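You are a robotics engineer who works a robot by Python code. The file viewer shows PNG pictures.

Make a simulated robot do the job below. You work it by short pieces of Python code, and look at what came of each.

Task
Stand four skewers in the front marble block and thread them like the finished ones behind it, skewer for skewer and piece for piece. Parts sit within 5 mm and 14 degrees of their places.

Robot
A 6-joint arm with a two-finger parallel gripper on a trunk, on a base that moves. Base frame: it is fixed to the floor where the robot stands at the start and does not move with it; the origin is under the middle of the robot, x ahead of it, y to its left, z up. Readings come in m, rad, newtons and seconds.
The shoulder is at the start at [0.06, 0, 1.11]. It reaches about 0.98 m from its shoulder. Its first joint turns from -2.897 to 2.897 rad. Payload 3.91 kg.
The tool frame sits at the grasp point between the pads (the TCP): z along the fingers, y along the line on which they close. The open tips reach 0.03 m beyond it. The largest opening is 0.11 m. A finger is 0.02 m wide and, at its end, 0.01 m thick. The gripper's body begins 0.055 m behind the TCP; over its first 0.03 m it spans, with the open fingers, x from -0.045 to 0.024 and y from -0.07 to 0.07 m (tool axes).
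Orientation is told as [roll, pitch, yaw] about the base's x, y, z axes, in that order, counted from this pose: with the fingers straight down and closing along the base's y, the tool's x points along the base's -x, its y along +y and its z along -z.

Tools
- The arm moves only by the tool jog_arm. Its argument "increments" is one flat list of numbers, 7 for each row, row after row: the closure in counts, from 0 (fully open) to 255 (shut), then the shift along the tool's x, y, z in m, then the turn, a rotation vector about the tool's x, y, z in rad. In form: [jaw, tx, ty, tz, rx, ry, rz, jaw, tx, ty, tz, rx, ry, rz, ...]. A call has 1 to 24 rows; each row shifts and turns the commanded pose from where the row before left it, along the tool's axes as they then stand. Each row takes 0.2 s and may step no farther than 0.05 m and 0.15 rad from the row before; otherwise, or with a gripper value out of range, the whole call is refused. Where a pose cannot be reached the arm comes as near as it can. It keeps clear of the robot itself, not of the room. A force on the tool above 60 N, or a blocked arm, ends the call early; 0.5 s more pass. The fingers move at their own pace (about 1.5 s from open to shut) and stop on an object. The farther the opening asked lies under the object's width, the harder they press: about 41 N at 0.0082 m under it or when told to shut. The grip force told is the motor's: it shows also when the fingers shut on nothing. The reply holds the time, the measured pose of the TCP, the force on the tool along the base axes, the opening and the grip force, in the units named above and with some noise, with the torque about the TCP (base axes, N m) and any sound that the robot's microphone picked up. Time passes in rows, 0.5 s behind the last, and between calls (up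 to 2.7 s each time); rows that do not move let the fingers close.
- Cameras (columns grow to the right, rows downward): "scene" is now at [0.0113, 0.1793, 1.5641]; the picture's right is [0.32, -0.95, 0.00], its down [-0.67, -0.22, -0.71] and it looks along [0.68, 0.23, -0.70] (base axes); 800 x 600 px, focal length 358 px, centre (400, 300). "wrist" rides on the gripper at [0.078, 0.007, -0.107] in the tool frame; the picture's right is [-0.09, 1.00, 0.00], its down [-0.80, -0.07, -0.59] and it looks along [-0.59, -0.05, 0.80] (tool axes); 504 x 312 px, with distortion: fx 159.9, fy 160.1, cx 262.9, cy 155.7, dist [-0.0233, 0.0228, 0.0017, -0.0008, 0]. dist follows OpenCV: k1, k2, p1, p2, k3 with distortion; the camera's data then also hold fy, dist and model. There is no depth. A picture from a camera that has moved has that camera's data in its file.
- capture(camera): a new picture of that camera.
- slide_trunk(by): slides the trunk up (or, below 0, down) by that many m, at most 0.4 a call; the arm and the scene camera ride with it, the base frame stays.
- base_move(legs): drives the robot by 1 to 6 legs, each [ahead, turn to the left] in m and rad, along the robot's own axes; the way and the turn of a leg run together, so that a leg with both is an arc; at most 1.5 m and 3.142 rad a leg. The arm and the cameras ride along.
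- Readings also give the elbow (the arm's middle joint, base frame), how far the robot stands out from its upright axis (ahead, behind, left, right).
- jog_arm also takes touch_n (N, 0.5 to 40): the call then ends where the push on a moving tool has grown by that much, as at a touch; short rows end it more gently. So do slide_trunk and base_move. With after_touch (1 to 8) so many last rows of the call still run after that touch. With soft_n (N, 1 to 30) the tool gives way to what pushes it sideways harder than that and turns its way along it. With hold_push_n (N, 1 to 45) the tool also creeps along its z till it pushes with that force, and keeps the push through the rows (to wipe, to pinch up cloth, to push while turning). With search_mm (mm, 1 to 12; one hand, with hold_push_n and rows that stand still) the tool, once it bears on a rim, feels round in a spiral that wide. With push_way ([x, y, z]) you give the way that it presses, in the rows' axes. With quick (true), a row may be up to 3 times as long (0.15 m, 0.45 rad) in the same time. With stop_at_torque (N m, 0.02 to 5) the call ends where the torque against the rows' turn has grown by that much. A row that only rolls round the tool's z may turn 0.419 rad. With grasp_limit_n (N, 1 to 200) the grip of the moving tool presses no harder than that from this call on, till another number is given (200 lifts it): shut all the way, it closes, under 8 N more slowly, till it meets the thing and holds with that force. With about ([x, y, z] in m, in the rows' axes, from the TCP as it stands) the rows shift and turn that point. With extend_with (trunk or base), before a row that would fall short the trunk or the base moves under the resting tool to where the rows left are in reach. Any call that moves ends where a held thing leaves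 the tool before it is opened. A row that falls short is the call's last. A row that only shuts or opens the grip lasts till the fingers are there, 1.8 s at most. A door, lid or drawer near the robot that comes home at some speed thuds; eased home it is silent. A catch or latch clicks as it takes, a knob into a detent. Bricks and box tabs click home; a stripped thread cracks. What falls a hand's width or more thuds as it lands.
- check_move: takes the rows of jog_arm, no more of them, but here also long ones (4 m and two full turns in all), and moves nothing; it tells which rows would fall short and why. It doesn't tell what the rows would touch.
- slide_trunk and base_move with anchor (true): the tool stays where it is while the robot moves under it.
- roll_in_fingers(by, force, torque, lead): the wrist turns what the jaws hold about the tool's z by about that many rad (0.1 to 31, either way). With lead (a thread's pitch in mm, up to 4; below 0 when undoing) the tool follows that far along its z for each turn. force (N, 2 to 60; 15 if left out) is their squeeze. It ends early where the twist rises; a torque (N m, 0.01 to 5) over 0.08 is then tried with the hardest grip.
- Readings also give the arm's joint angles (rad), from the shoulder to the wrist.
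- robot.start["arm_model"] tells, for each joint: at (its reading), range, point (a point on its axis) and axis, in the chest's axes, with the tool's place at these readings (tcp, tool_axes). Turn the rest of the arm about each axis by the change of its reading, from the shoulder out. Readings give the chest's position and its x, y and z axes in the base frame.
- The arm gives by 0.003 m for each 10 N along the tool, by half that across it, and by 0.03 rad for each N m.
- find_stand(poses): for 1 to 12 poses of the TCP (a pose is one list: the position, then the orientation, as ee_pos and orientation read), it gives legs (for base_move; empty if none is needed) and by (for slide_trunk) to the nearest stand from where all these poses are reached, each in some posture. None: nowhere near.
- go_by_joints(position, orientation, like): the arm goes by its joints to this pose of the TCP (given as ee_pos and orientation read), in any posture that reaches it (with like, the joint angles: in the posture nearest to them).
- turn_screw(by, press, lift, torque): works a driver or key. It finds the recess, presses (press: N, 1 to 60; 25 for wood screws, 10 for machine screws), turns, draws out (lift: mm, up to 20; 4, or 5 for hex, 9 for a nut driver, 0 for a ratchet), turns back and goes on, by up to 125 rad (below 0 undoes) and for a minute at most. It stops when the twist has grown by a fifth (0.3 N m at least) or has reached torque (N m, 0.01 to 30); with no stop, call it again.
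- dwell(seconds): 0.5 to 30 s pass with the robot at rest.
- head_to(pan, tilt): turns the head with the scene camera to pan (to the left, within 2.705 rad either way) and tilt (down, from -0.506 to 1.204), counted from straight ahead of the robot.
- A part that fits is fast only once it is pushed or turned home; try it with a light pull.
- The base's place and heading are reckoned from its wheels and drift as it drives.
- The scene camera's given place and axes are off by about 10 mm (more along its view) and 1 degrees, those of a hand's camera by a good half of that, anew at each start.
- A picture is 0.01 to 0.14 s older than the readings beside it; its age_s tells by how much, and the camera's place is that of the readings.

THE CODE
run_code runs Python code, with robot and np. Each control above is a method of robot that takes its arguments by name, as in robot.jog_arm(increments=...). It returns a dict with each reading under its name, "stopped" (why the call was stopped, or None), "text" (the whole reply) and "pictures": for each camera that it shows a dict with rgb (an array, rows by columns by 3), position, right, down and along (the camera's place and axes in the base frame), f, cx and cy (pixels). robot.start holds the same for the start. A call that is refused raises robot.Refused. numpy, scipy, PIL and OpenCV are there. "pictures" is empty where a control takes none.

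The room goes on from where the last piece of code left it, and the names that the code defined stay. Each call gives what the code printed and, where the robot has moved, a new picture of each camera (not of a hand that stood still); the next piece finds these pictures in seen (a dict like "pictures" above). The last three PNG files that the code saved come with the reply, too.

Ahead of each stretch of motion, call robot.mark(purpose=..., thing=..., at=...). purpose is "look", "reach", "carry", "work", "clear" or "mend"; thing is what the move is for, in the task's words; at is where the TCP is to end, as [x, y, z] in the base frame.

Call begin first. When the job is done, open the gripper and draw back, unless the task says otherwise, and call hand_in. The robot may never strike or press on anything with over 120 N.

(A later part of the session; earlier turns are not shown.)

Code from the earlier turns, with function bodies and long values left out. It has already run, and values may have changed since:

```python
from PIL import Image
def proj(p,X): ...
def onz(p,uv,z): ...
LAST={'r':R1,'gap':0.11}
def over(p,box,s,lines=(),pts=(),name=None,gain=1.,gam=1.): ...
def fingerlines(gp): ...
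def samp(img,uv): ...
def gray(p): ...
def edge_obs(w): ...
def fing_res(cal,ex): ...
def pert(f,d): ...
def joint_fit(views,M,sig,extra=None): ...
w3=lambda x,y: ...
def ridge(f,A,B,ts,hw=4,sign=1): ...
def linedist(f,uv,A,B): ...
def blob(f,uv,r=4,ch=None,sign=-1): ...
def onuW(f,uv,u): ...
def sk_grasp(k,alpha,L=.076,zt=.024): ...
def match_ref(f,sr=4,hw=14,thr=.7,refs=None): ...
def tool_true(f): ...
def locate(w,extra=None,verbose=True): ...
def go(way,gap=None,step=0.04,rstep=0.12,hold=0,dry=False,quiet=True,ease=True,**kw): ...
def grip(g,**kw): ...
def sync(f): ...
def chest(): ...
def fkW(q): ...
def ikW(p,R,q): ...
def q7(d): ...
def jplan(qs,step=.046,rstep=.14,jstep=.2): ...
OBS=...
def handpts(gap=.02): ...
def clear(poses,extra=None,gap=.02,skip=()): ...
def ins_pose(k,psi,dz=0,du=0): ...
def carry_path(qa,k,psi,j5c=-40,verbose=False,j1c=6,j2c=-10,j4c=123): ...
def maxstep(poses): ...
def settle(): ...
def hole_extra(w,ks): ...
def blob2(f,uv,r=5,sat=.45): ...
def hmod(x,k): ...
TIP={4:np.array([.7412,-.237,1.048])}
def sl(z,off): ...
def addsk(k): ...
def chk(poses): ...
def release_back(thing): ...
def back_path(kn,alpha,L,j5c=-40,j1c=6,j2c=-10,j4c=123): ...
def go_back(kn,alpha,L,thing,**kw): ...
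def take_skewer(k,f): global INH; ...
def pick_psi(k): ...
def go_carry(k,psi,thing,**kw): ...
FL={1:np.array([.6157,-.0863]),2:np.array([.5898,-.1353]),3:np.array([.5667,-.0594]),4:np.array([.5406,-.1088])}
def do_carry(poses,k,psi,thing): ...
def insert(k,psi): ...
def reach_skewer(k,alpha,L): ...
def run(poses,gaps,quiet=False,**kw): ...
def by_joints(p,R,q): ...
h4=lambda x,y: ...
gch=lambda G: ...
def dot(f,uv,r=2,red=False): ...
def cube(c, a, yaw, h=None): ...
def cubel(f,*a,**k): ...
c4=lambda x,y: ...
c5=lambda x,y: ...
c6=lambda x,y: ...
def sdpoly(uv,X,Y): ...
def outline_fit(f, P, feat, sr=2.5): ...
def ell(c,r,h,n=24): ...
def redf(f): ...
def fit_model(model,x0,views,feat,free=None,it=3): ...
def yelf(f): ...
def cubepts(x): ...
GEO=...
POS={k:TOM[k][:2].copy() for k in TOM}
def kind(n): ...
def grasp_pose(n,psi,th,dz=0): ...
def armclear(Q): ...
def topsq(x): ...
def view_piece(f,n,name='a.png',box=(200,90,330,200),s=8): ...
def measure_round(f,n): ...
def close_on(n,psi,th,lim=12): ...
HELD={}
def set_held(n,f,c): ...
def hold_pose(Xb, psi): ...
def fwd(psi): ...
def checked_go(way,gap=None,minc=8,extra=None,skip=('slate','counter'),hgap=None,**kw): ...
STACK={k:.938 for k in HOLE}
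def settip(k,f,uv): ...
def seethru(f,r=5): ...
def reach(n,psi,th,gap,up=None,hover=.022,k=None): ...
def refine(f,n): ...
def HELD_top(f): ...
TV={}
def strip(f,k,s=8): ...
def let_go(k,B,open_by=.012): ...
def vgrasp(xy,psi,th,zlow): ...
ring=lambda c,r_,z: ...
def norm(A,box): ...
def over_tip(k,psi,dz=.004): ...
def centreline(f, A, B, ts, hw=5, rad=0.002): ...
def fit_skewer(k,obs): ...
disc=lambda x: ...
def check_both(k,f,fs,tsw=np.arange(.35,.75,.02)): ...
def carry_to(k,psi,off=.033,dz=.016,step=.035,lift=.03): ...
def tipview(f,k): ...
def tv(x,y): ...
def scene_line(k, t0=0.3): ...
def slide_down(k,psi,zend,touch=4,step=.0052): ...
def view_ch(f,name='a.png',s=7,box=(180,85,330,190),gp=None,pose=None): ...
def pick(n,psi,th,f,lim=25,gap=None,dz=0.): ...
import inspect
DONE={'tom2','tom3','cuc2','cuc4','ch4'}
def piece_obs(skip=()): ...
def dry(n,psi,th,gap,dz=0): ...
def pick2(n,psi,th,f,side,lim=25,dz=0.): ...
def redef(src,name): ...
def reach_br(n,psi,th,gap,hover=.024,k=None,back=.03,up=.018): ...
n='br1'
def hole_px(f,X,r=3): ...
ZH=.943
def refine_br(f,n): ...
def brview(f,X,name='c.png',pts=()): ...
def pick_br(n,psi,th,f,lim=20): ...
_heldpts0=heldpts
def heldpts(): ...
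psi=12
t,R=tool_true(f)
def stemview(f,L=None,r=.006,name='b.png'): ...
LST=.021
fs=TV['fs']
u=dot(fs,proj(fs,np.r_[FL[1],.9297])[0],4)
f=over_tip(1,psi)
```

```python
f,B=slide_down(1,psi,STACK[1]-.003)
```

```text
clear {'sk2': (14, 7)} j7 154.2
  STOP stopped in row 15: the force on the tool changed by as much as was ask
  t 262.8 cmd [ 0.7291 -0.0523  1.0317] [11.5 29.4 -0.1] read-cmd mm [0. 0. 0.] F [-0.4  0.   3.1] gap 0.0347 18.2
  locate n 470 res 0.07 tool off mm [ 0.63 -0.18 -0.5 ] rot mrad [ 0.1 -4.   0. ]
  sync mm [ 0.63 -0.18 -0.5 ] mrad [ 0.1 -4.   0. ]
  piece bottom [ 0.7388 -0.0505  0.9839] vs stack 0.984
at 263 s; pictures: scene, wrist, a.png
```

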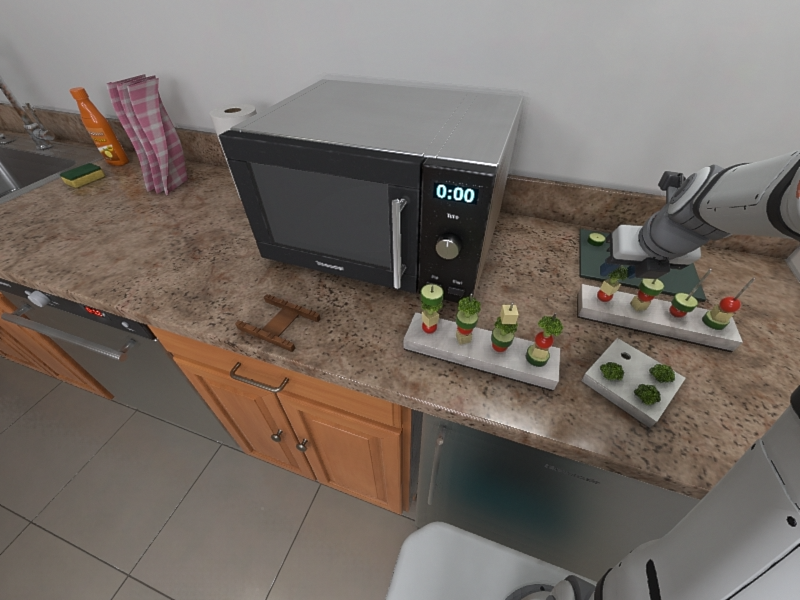

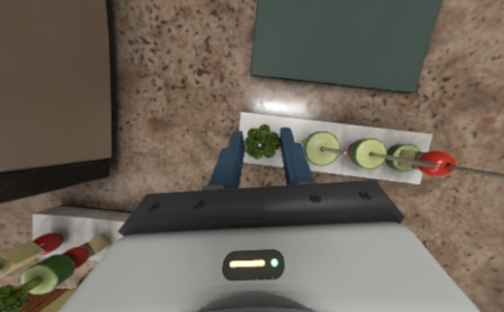

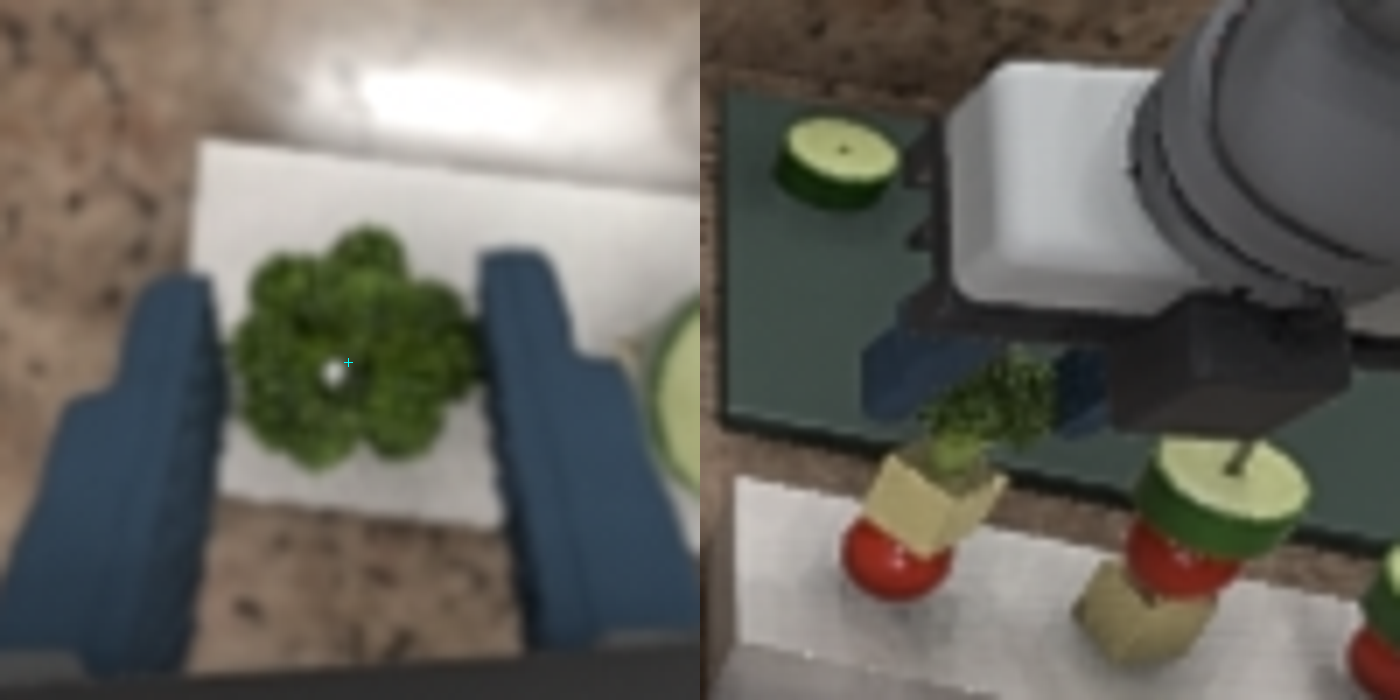

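```python
let_go(1,B); STACK[1]=.984+.034
src=inspect.getsource(pick_br).replace('.0245','LST'); redef(src,'pickbr2')
n='br2'; psi=17; th=30
f=reach_br(n,psi,th,LAST['gap']); refine_br(f,n); brview(f,np.r_[POS[n],ZH],pts=[np.r_[POS[n],ZH]])
```

```text
t 263.4 cmd [ 0.7297 -0.0525  1.0312] [11.5 29.6 -0. ] read-cmd mm [-0.6  0.2  0.1] F [ 0.2  0.1 -0.2] gap 0.0477 0.1
   ['mean force: [-0.33, -0.28, 0.25]']
  clear {'holder': (27, 32), 'fl2': (9, 32), 'fl3': (27, 30), 'fl4': (20, 32), 'sk2': (10, 2), 'sk1': (15, 1)} {} j7max 151.6 j4 112.0 134.0 j6min 33.0 6
  t 265.1 cmd [ 0.5804 -0.1382  0.988 ] [17. 30.  0.] read-cmd mm [ 0.8 -1.4  0.5] F [ 0.  -0.3  0. ] gap 0.0477 0.0
   ['mean force: [-0.38, -0.26, 0.11]']
  locate n 282 res 0.08 tool off mm [-0.31  0.15 -0.18] rot mrad [ 1.1 -2.6  0.2]
  sync mm [ 0.45 -1.26  0.29] mrad [1.8 0.9 7.5]
  refine br2 [ 0.5887 -0.1356] [-1.1 -0.3] [261.6  143.19]
at 265 s; pictures: scene, wrist, c.png
```

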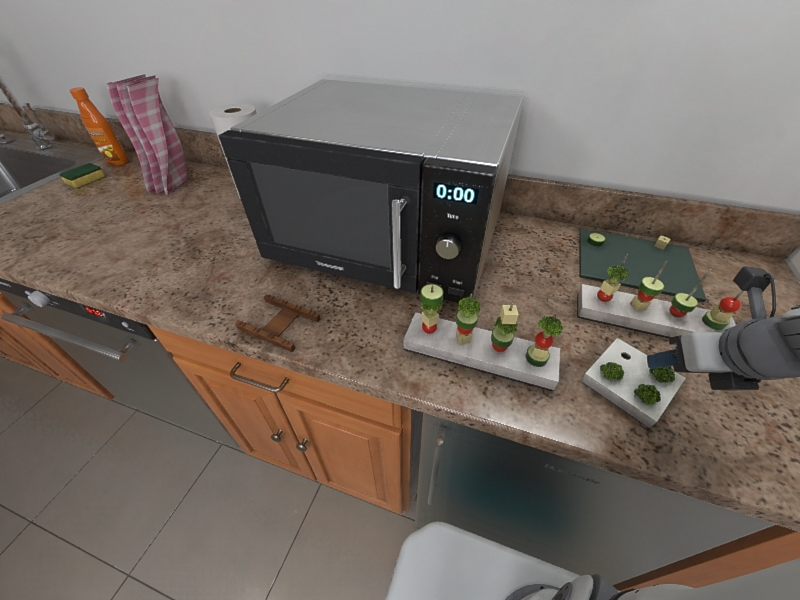

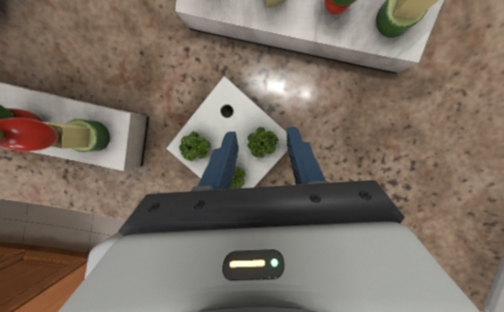

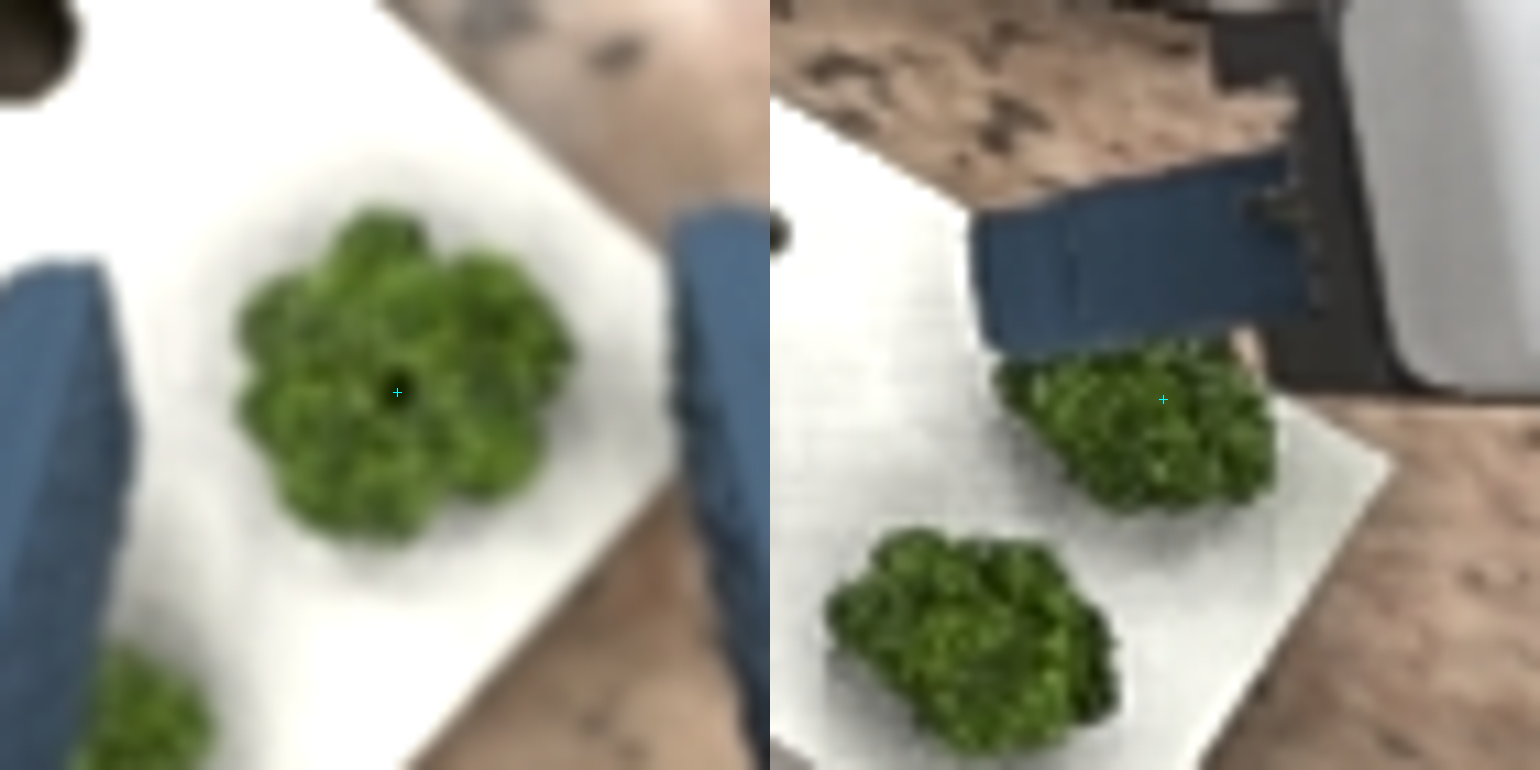

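```python
f=pick_br(n,psi,th,f); OBS.pop('fl2'); DONE.add(n)
assert .032<LAST['gap']<.037 and abs(HELD['c'][1])<.001
psi=5
f=carry_to(3,psi,off=-.032,lift=.036); print(scene_line(3,.5)); stemview(f)
```

```text
refine br2 [ 0.5887 -0.1356] [0. 0.] [261.6  143.19]
  t 266.6 cmd [ 0.5793 -0.1384  0.964 ] [17. 30.  0.] read-cmd mm [0.2 0.8 1.3] F [-0.1 -0.7 -0.3] gap 0.0477 0.1
  locate n 190 res 0.08 tool off mm [-0.62 -0.19 -0.68] rot mrad [ 0.3 -2.3 -0.7]
  sync mm [-0.41  0.65  0.64] mrad [-6.9 -0.9 -1.6]
  refine br2 [ 0.5893 -0.1354] [0.6 0.2] [262.09 141.88]
  t 267.8 cmd [ 0.5799 -0.1382  0.964 ] [17. 30.  0.] read-cmd mm [0.2 0.5 0.4] F [-0.9 -0.2  0.5] gap 0.0356 19.3
  locate n 192 res 0.08 tool off mm [-0.11 -0.33 -0.34] rot mrad [ 2.2 -3.   0.1]
  sync mm [0.09 0.19 0.05] mrad [ 0.6  2.5 -2. ]
  refine br2 [ 0.5881 -0.1356] [-1.2 -0.2] [261.69 144.21]
  held [-0.0056  0.      0.0268] 29.9
Traceback (most recent call last):
  File "code135", line 2, in <module>
    assert .032<LAST['gap']<.037 and abs(HELD['c'][1])<.001
           ^^^^^^^^^^^^^^^^^^^^^^^^^^^^^^^^^^^^^^^^^^^^^^^^
AssertionError
at 268 s; pictures: scene, wrist, c.png
```

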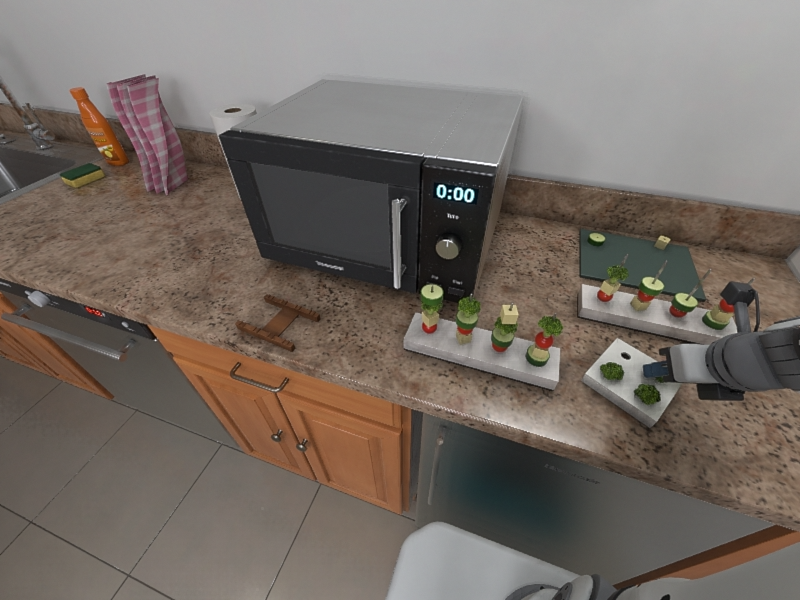

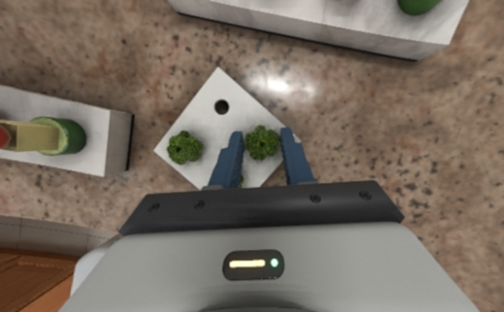

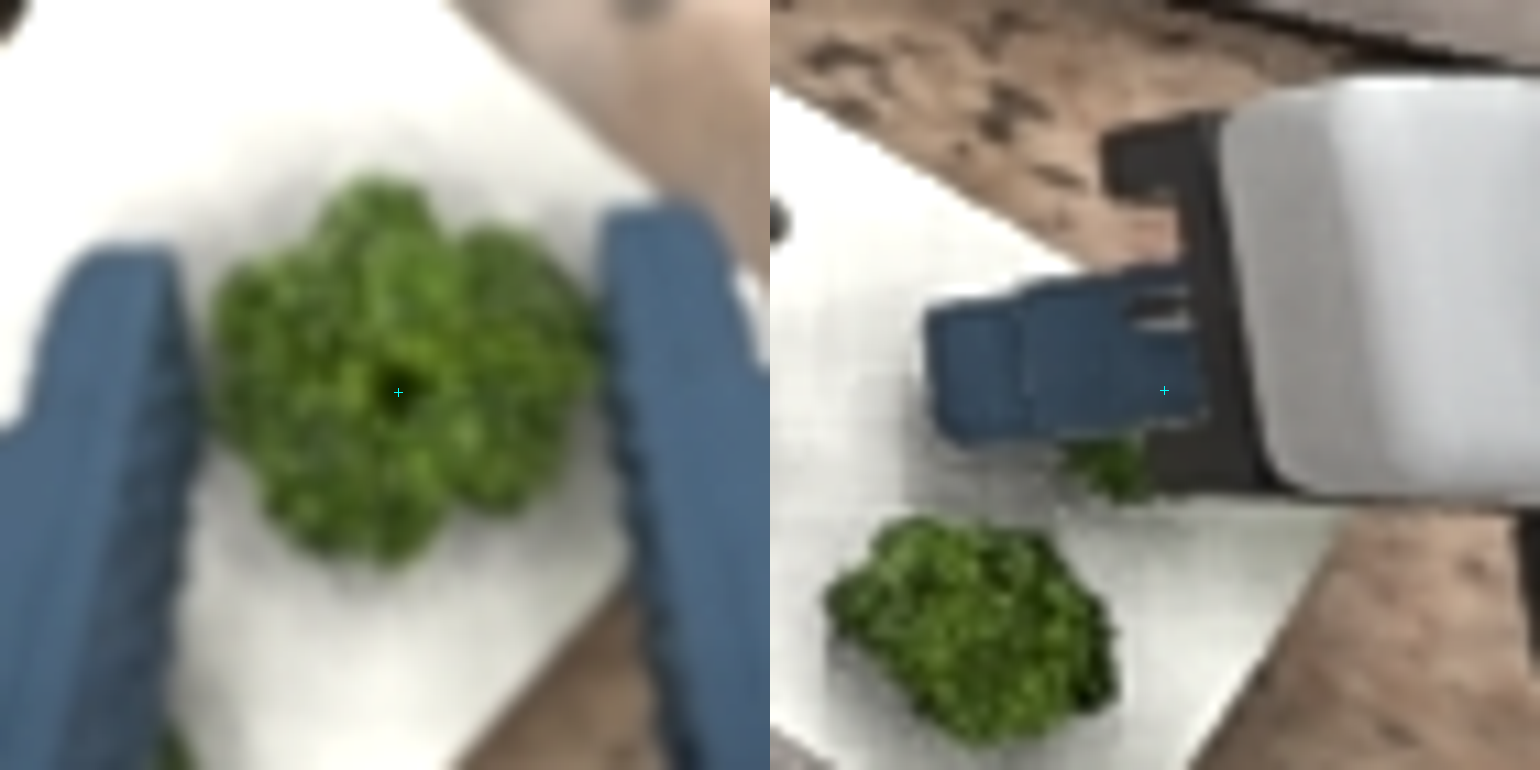

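```python
psi=5
f=carry_to(3,psi,off=-.032,lift=.036); print(scene_line(3,.5)); stemview(f); t,R=tool_true(f); print(hole_px(f,t+R@(HELD['c']+HELD['ax']*.005)))
```

```text
clear {'sk4': (46, 28), 'sk3': (27, 28)} {} j7max 144.1 j4 103.0 135.0 j6min 31.0
  t 269.8 cmd [ 0.7002 -0.179   1.111 ] [ 5.  29.9  0. ] read-cmd mm [ 1.4 -0.4  1.1] F [-0.5  0.7  1.4] gap 0.0356 19.1
   ['mean force: [0.23, 0.16, -0.13]']
  locate n 1163 res 0.05 tool off mm [-0.46 -0.28 -0.66] rot mrad [ 0.7  0.  -0.2]
  sync mm [ 0.91 -0.63  0.4 ] mrad [-1.8 -0.6 -2.4]
  hole-tip mm [-30.9  -3.5  16.4]
(np.float64(0.02), array([0.47, 0.88]), 26)
[261.7905 144.115 ]
at 270 s; pictures: scene, wrist, a.png, b.png
```

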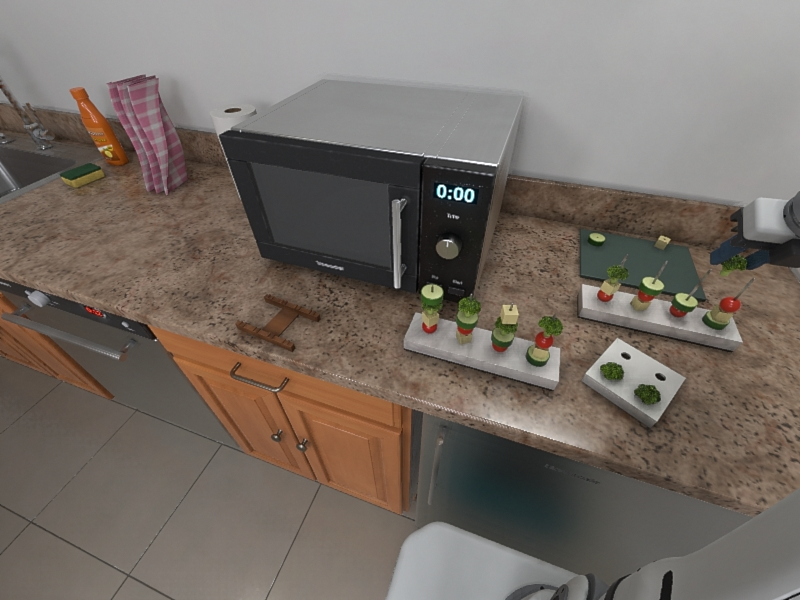

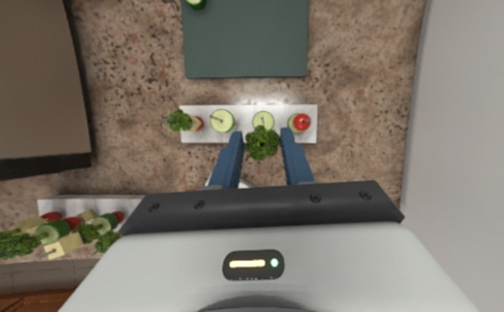

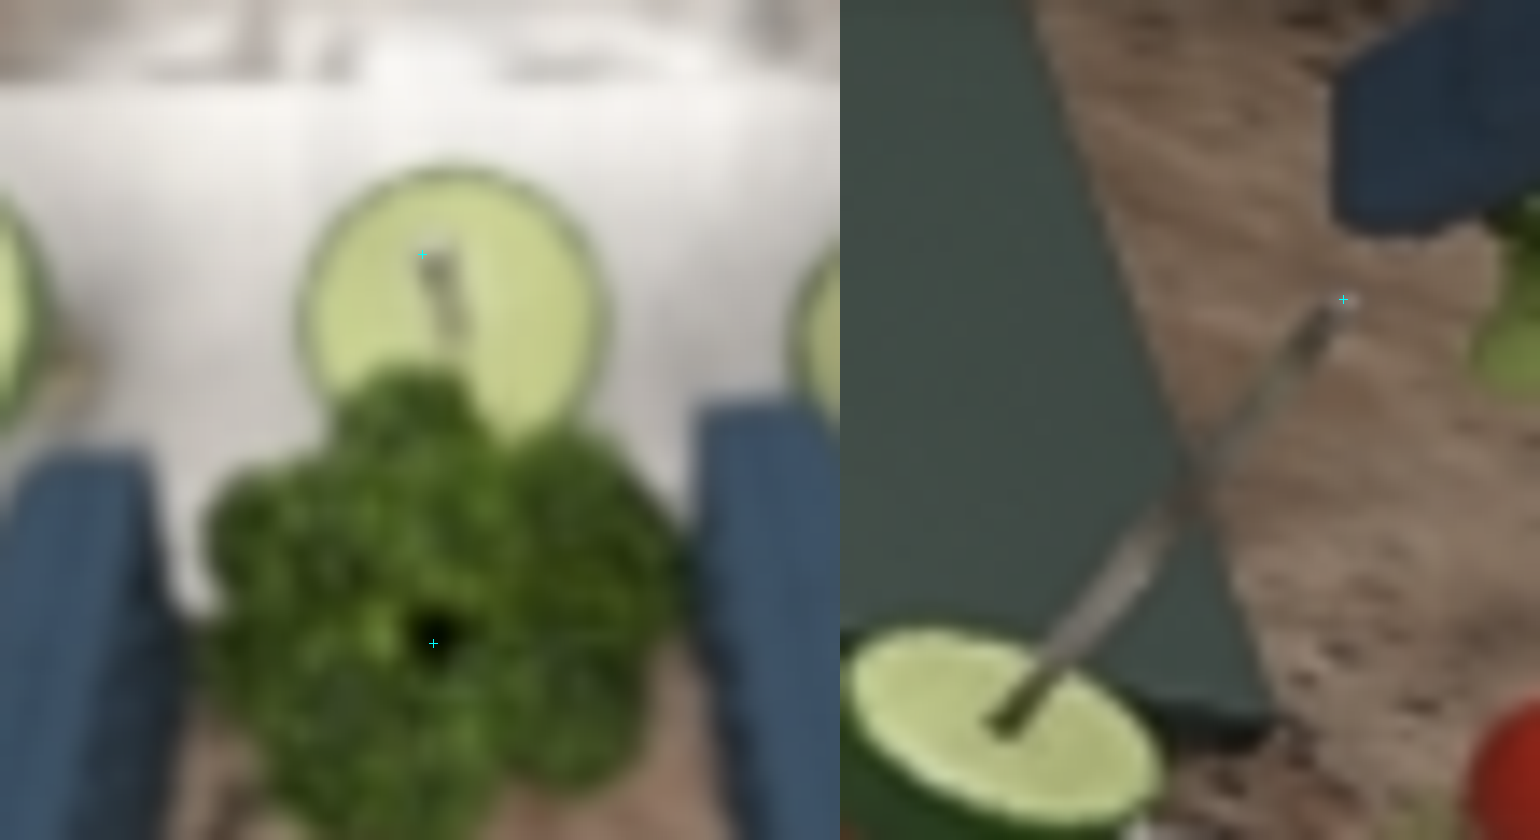

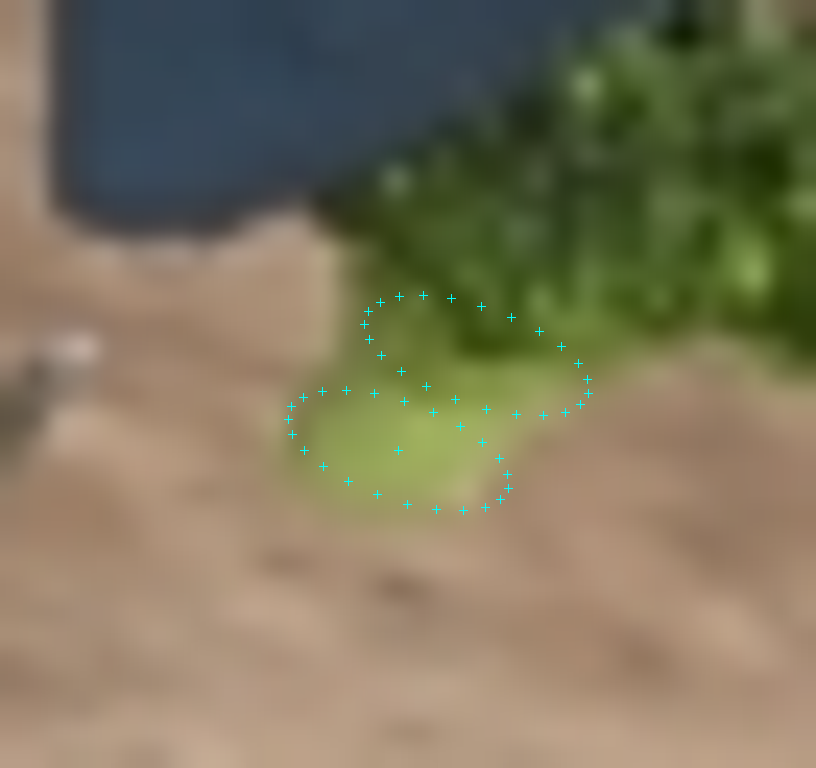

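```python
settip(3,f,tv(430,248)); print(scene_line(3,.5))
def shift_b(f,dW):
    t,R=tool_true(f); HELD['b']=HELD['b']+R.T@np.array(dW)
shift_b(f,[.0004,.0004,0])
f=over_tip(3,psi); print(scene_line(3,.5)); stemview(f)
```

```text
tip 3 [ 0.741  -0.1761  1.048 ] change [ 0.5 -0.6  0. ] lean [-0.2 -1.6]
(np.float64(0.33), array([0.47, 0.88]), 28)
  t 270.8 cmd [ 0.7322 -0.1772  1.099 ] [ 5.  29.9  0. ] read-cmd mm [-1.1  1.1 -1.6] F [-0.7  0.5 -0.6] gap 0.0356 19.6
   ['mean force: [0.48, -0.22, -0.45]']
  locate n 1267 res 0.05 tool off mm [ 0.04 -0.43  0.51] rot mrad [ 1.9 -1.1  1.5]
  sync mm [-1.08  0.65 -1.07] mrad [ 1.1 -6.1 -0.7]
  hole-tip mm [-0.8  0.7  3. ]
(np.float64(0.39), array([0.47, 0.88]), 29)
at 271 s; pictures: scene, wrist, a.png, b.png
```

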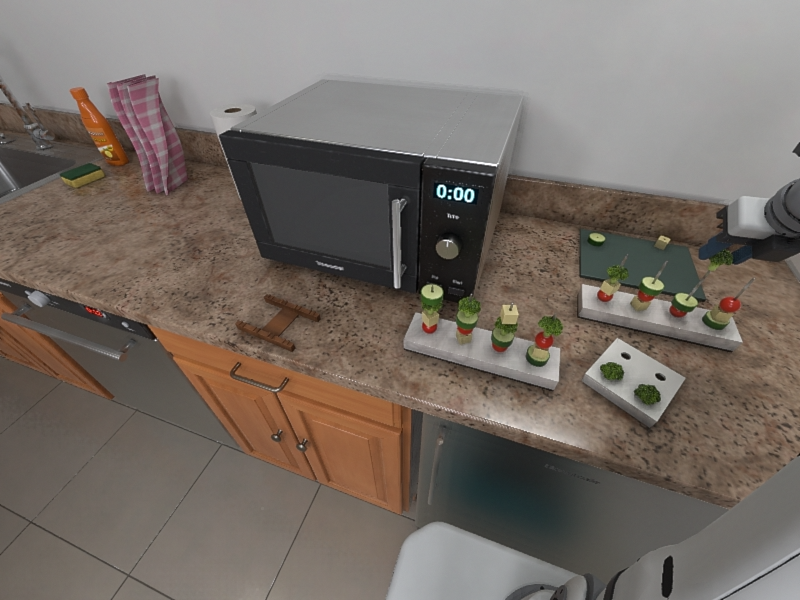

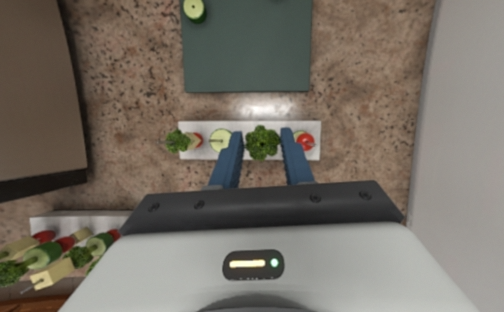

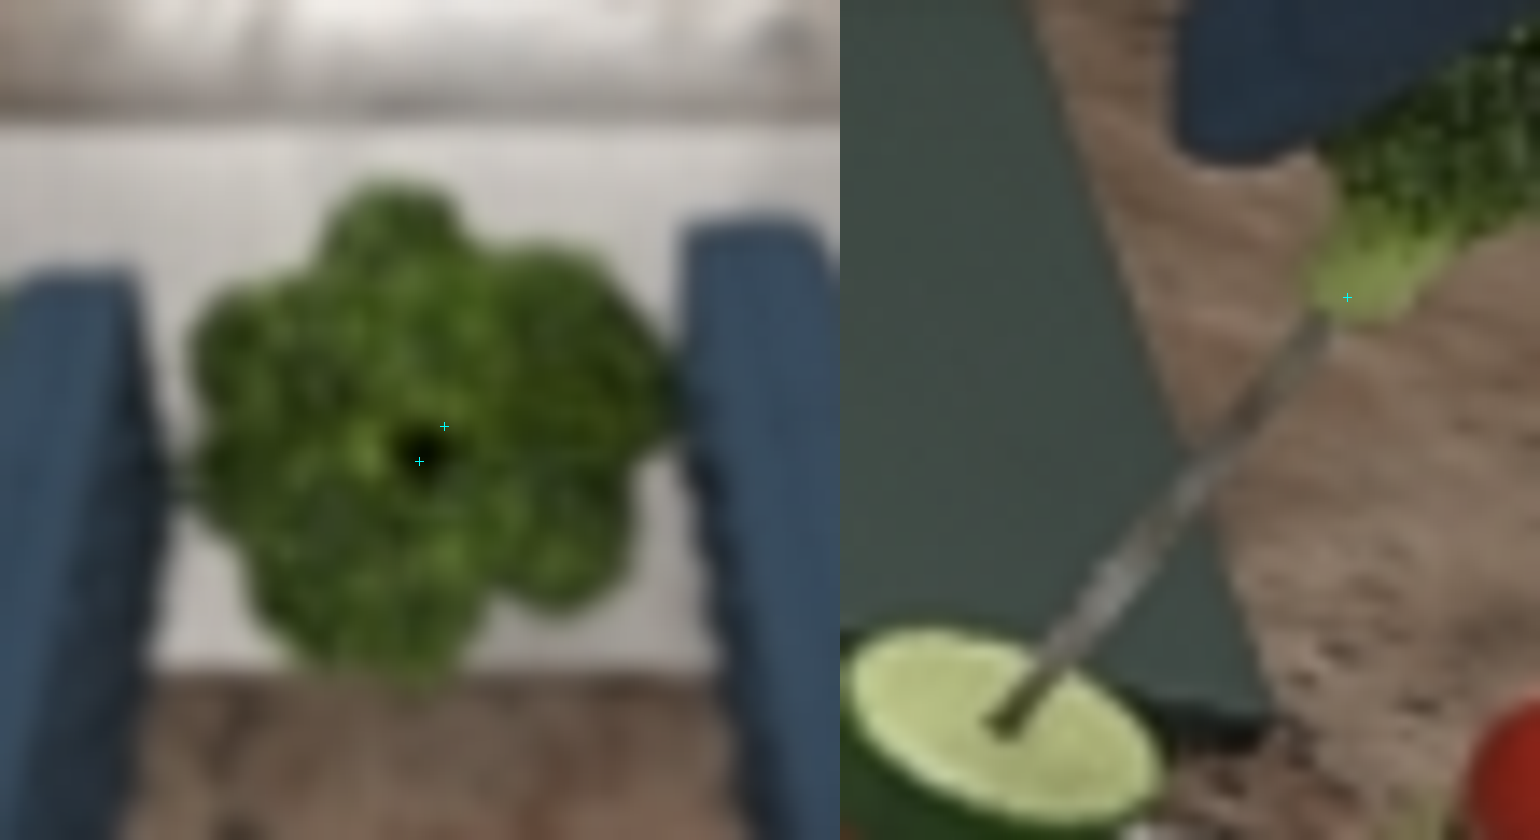

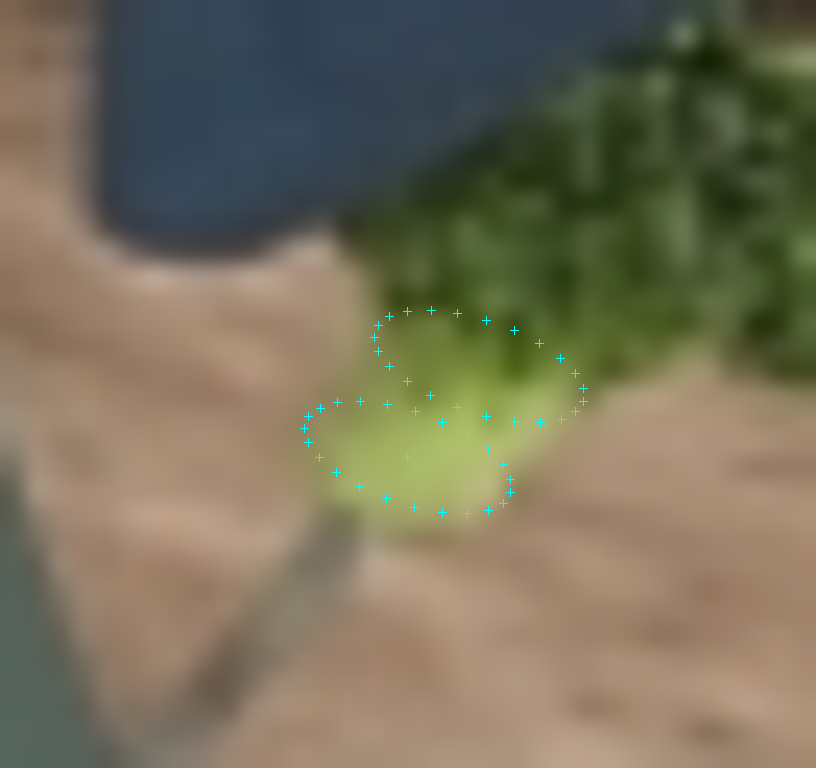

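```python
TIP[3]=TIP[3]+[.0001,.0002,0]
f,B=slide_down(3,psi,STACK[3]-.003)
```

```text
clear {'sk4': (16, 12), 'sk2': (18, 9)} j7 145.5
  STOP stopped in row 16: the force on the tool changed by as much as was ask
  t 274.7 cmd [ 0.7321 -0.1766  1.0256] [ 5.  29.5 -0.3] read-cmd mm [0. 0. 0.] F [ 0.5 -0.9  1.3] gap 0.0356 19.9
  locate n 794 res 0.07 tool off mm [0.66 0.36 0.31] rot mrad [ 1.5 -1.7 -0.3]
  sync mm [0.66 0.36 0.31] mrad [ 1.5 -1.7 -0.3]
  piece bottom [ 0.7414 -0.1749  0.9789] vs stack 0.978
at 275 s; pictures: scene, wrist, a.png
```

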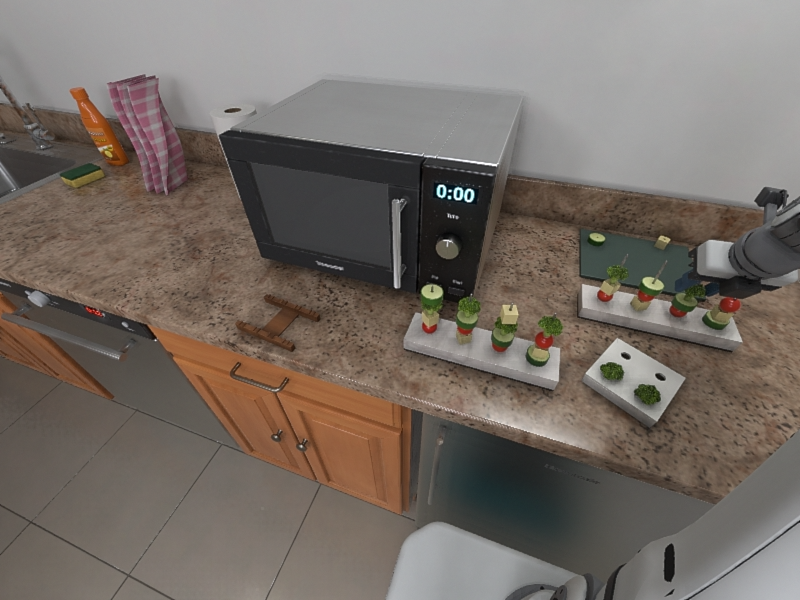

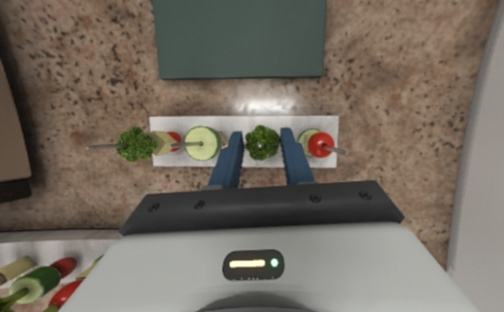

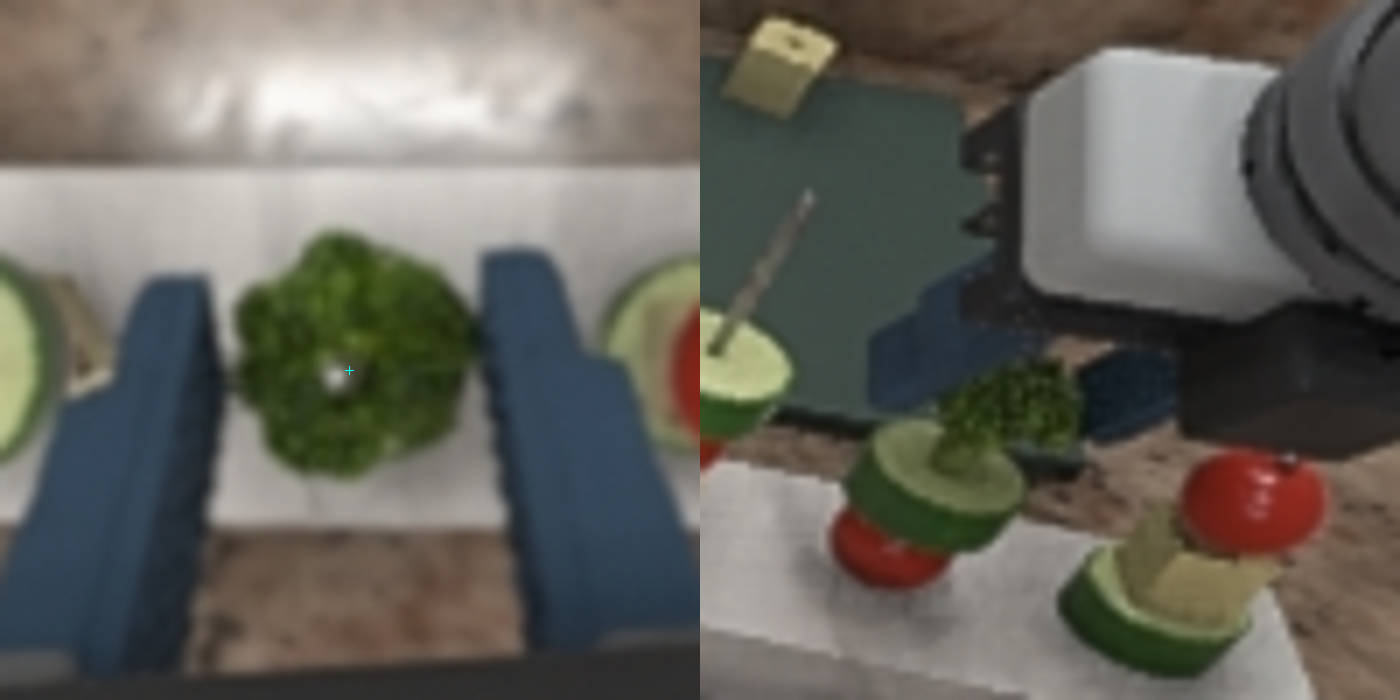

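```python
let_go(3,B); STACK[3]=.9785+.034
n='br4'; psi=17; th=30
f=reach_br(n,psi,th,LAST['gap']); refine_br(f,n); brview(f,np.r_[POS[n],ZH],pts=[np.r_[POS[n],ZH]])
```

```text
t 275.5 cmd [ 0.7328 -0.1763  1.026 ] [ 4.9 29.7 -0.4] read-cmd mm [-0.6 -0.3 -0.6] F [-0.3  0.2  0.7] gap 0.0485 0.1
   ['mean force: [0.4, -0.11, 0.77]']
  clear {'sk4': (9, 1), 'holder': (27, 38), 'fl3': (18, 38), 'fl4': (9, 38), 'sk3': (15, 2), 'sk2': (13, 0)} {} j7max 140.7 j4 107.0 141.0 j6min 33.0 7
  t 277.5 cmd [ 0.5312 -0.1117  0.988 ] [17. 30.  0.] read-cmd mm [-1.6  0.8  0.9] F [-0.5  0.4  0.2] gap 0.0485 0.1
   ['mean force: [-0.29, -0.02, 0.15]']
  locate n 348 res 0.05 tool off mm [ 0.44 -2.09 -1.66] rot mrad [-0.1 -2.2  1.2]
  sync mm [-1.13 -1.29 -0.71] mrad [-0.4 -0.4  3. ]
  refine br4 [ 0.5403 -0.1086] [-0.3  0.2] [261.42 141.  ]
at 278 s; pictures: scene, wrist, c.png
```

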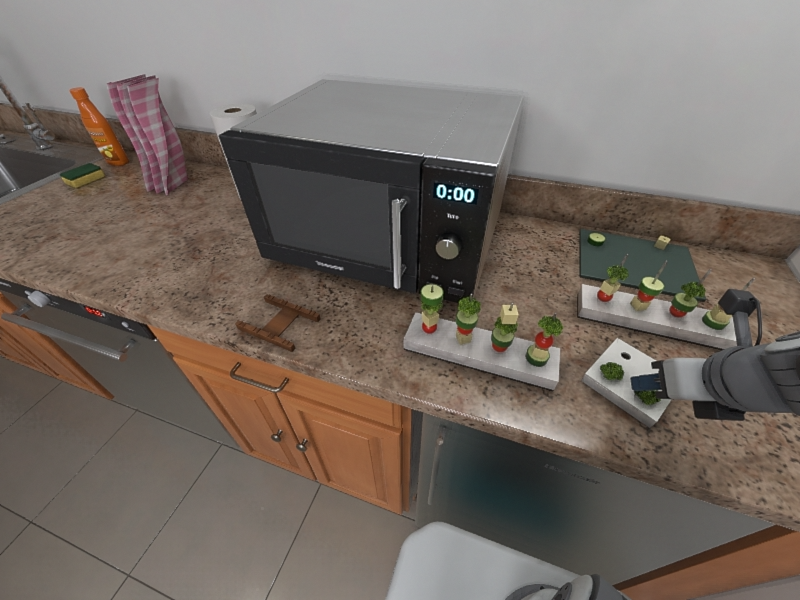

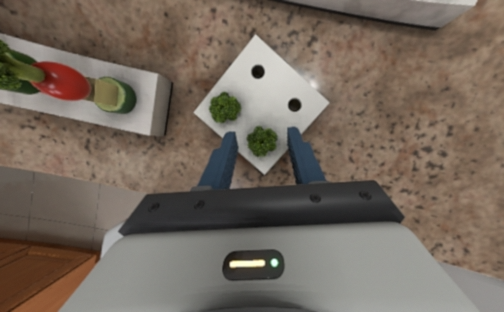

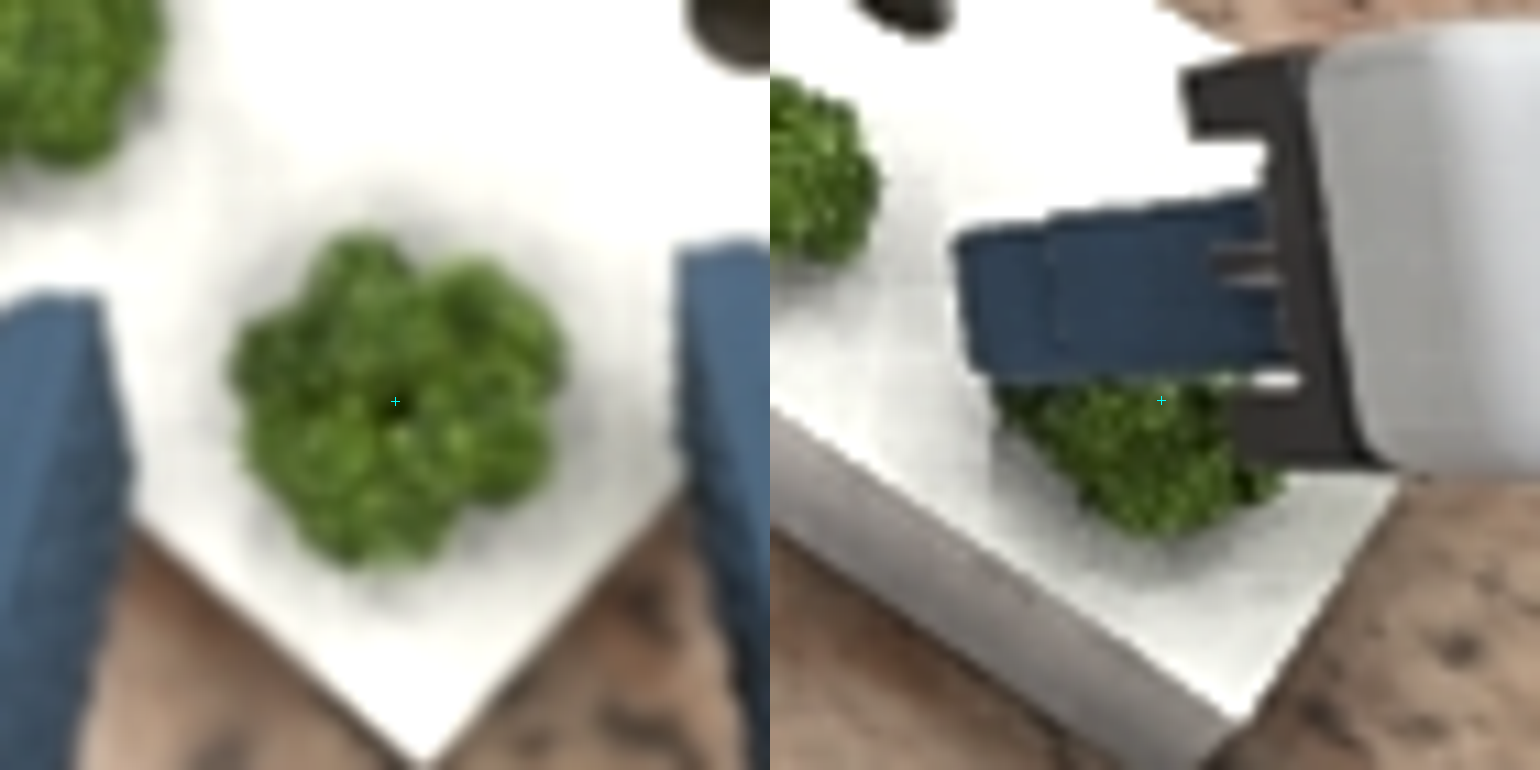

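```python
f=pick_br(n,psi,th,f); OBS.pop('fl4'); DONE.add(n)
```

```text
refine br4 [ 0.5403 -0.1086] [0. 0.] [261.42 141.  ]
  t 278.8 cmd [ 0.531  -0.1114  0.964 ] [17. 30.  0.] read-cmd mm [-1.3  1.6  0.3] F [ 0.6 -0.4 -0.4] gap 0.0485 0.0
  locate n 270 res 0.07 tool off mm [ 0.67 -1.33 -0.47] rot mrad [-0.2 -2.2  3.4]
  sync mm [-0.68  0.31 -0.22] mrad [-0.5  0.1  3.3]
  refine br4 [ 0.5394 -0.1085] [-0.9  0. ] [261.81 143.15]
  t 280.0 cmd [ 0.53   -0.1114  0.964 ] [17. 30.  0.] read-cmd mm [0.3 1.3 0.4] F [-0.1  0.4 -0.4] gap 0.033 19.0
  locate n 279 res 0.06 tool off mm [-0.44 -0.94  0.12] rot mrad [ 1.1 -1.   1.3]
  sync mm [-0.15  0.35  0.53] mrad [-1.1 -1.3 -1.6]
  refine br4 [ 0.541  -0.1077] [1.5 0.8] [261.42 141.01]
  held [-0.0033 -0.      0.0287] 30.1
at 280 s; pictures: scene, wrist, c.png
```

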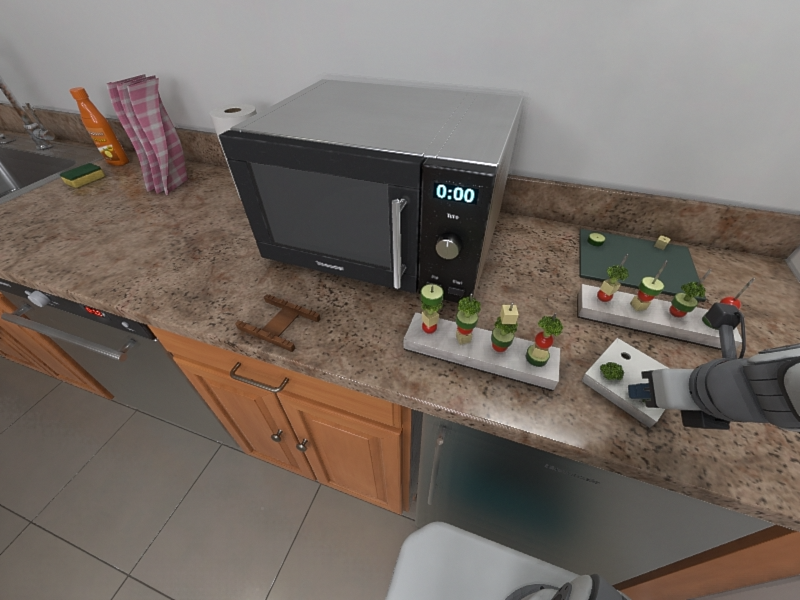

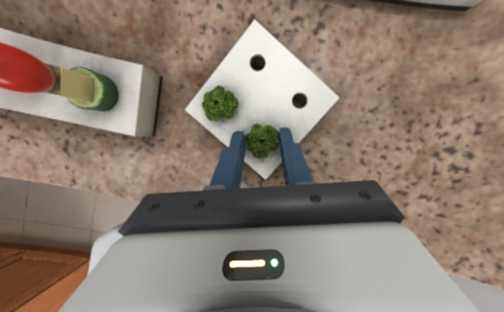

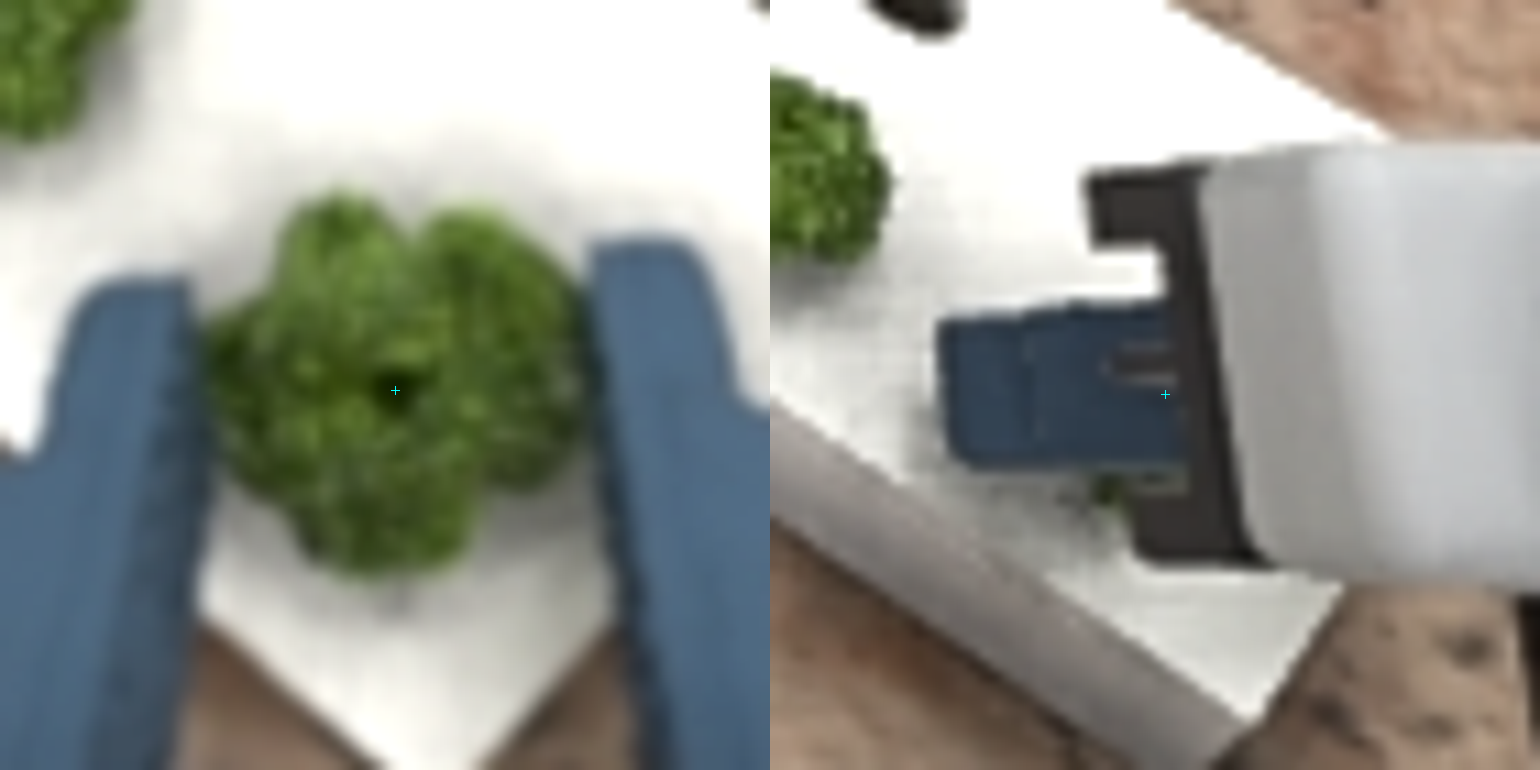

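```python
psi=3
f=carry_to(4,psi,off=-.032,lift=.036); print(scene_line(4,.65)); stemview(f); t,R=tool_true(f); print(hole_px(f,t+R@(HELD['c']+HELD['ax']*.005)))
```

```text
clear {'sk4': (29, 36), 'sk3': (49, 35)} {} j7max 138.6 j4 101.0 143.0 j6min 31.0
  t 282.6 cmd [ 0.6924 -0.2343  1.1115] [ 3.  30.1  0. ] read-cmd mm [2.3 1.1 1. ] F [ 0.1 -0.7  0. ] gap 0.033 18.9
   ['mean force: [0.5, 0.07, 0.14]']
  locate n 1052 res 0.05 tool off mm [-0.48 -0.93 -0.91] rot mrad [-0.4 -2.6  0.2]
  sync mm [1.87 0.21 0.05] mrad [ 0.2  3.2 -0.6]
  hole-tip mm [-30.2  -1.5  16. ]
(np.float64(-1.31), array([0.53, 0.85]), 19)
[261.6702 140.9553]
at 283 s; pictures: scene, wrist, a.png, b.png
```

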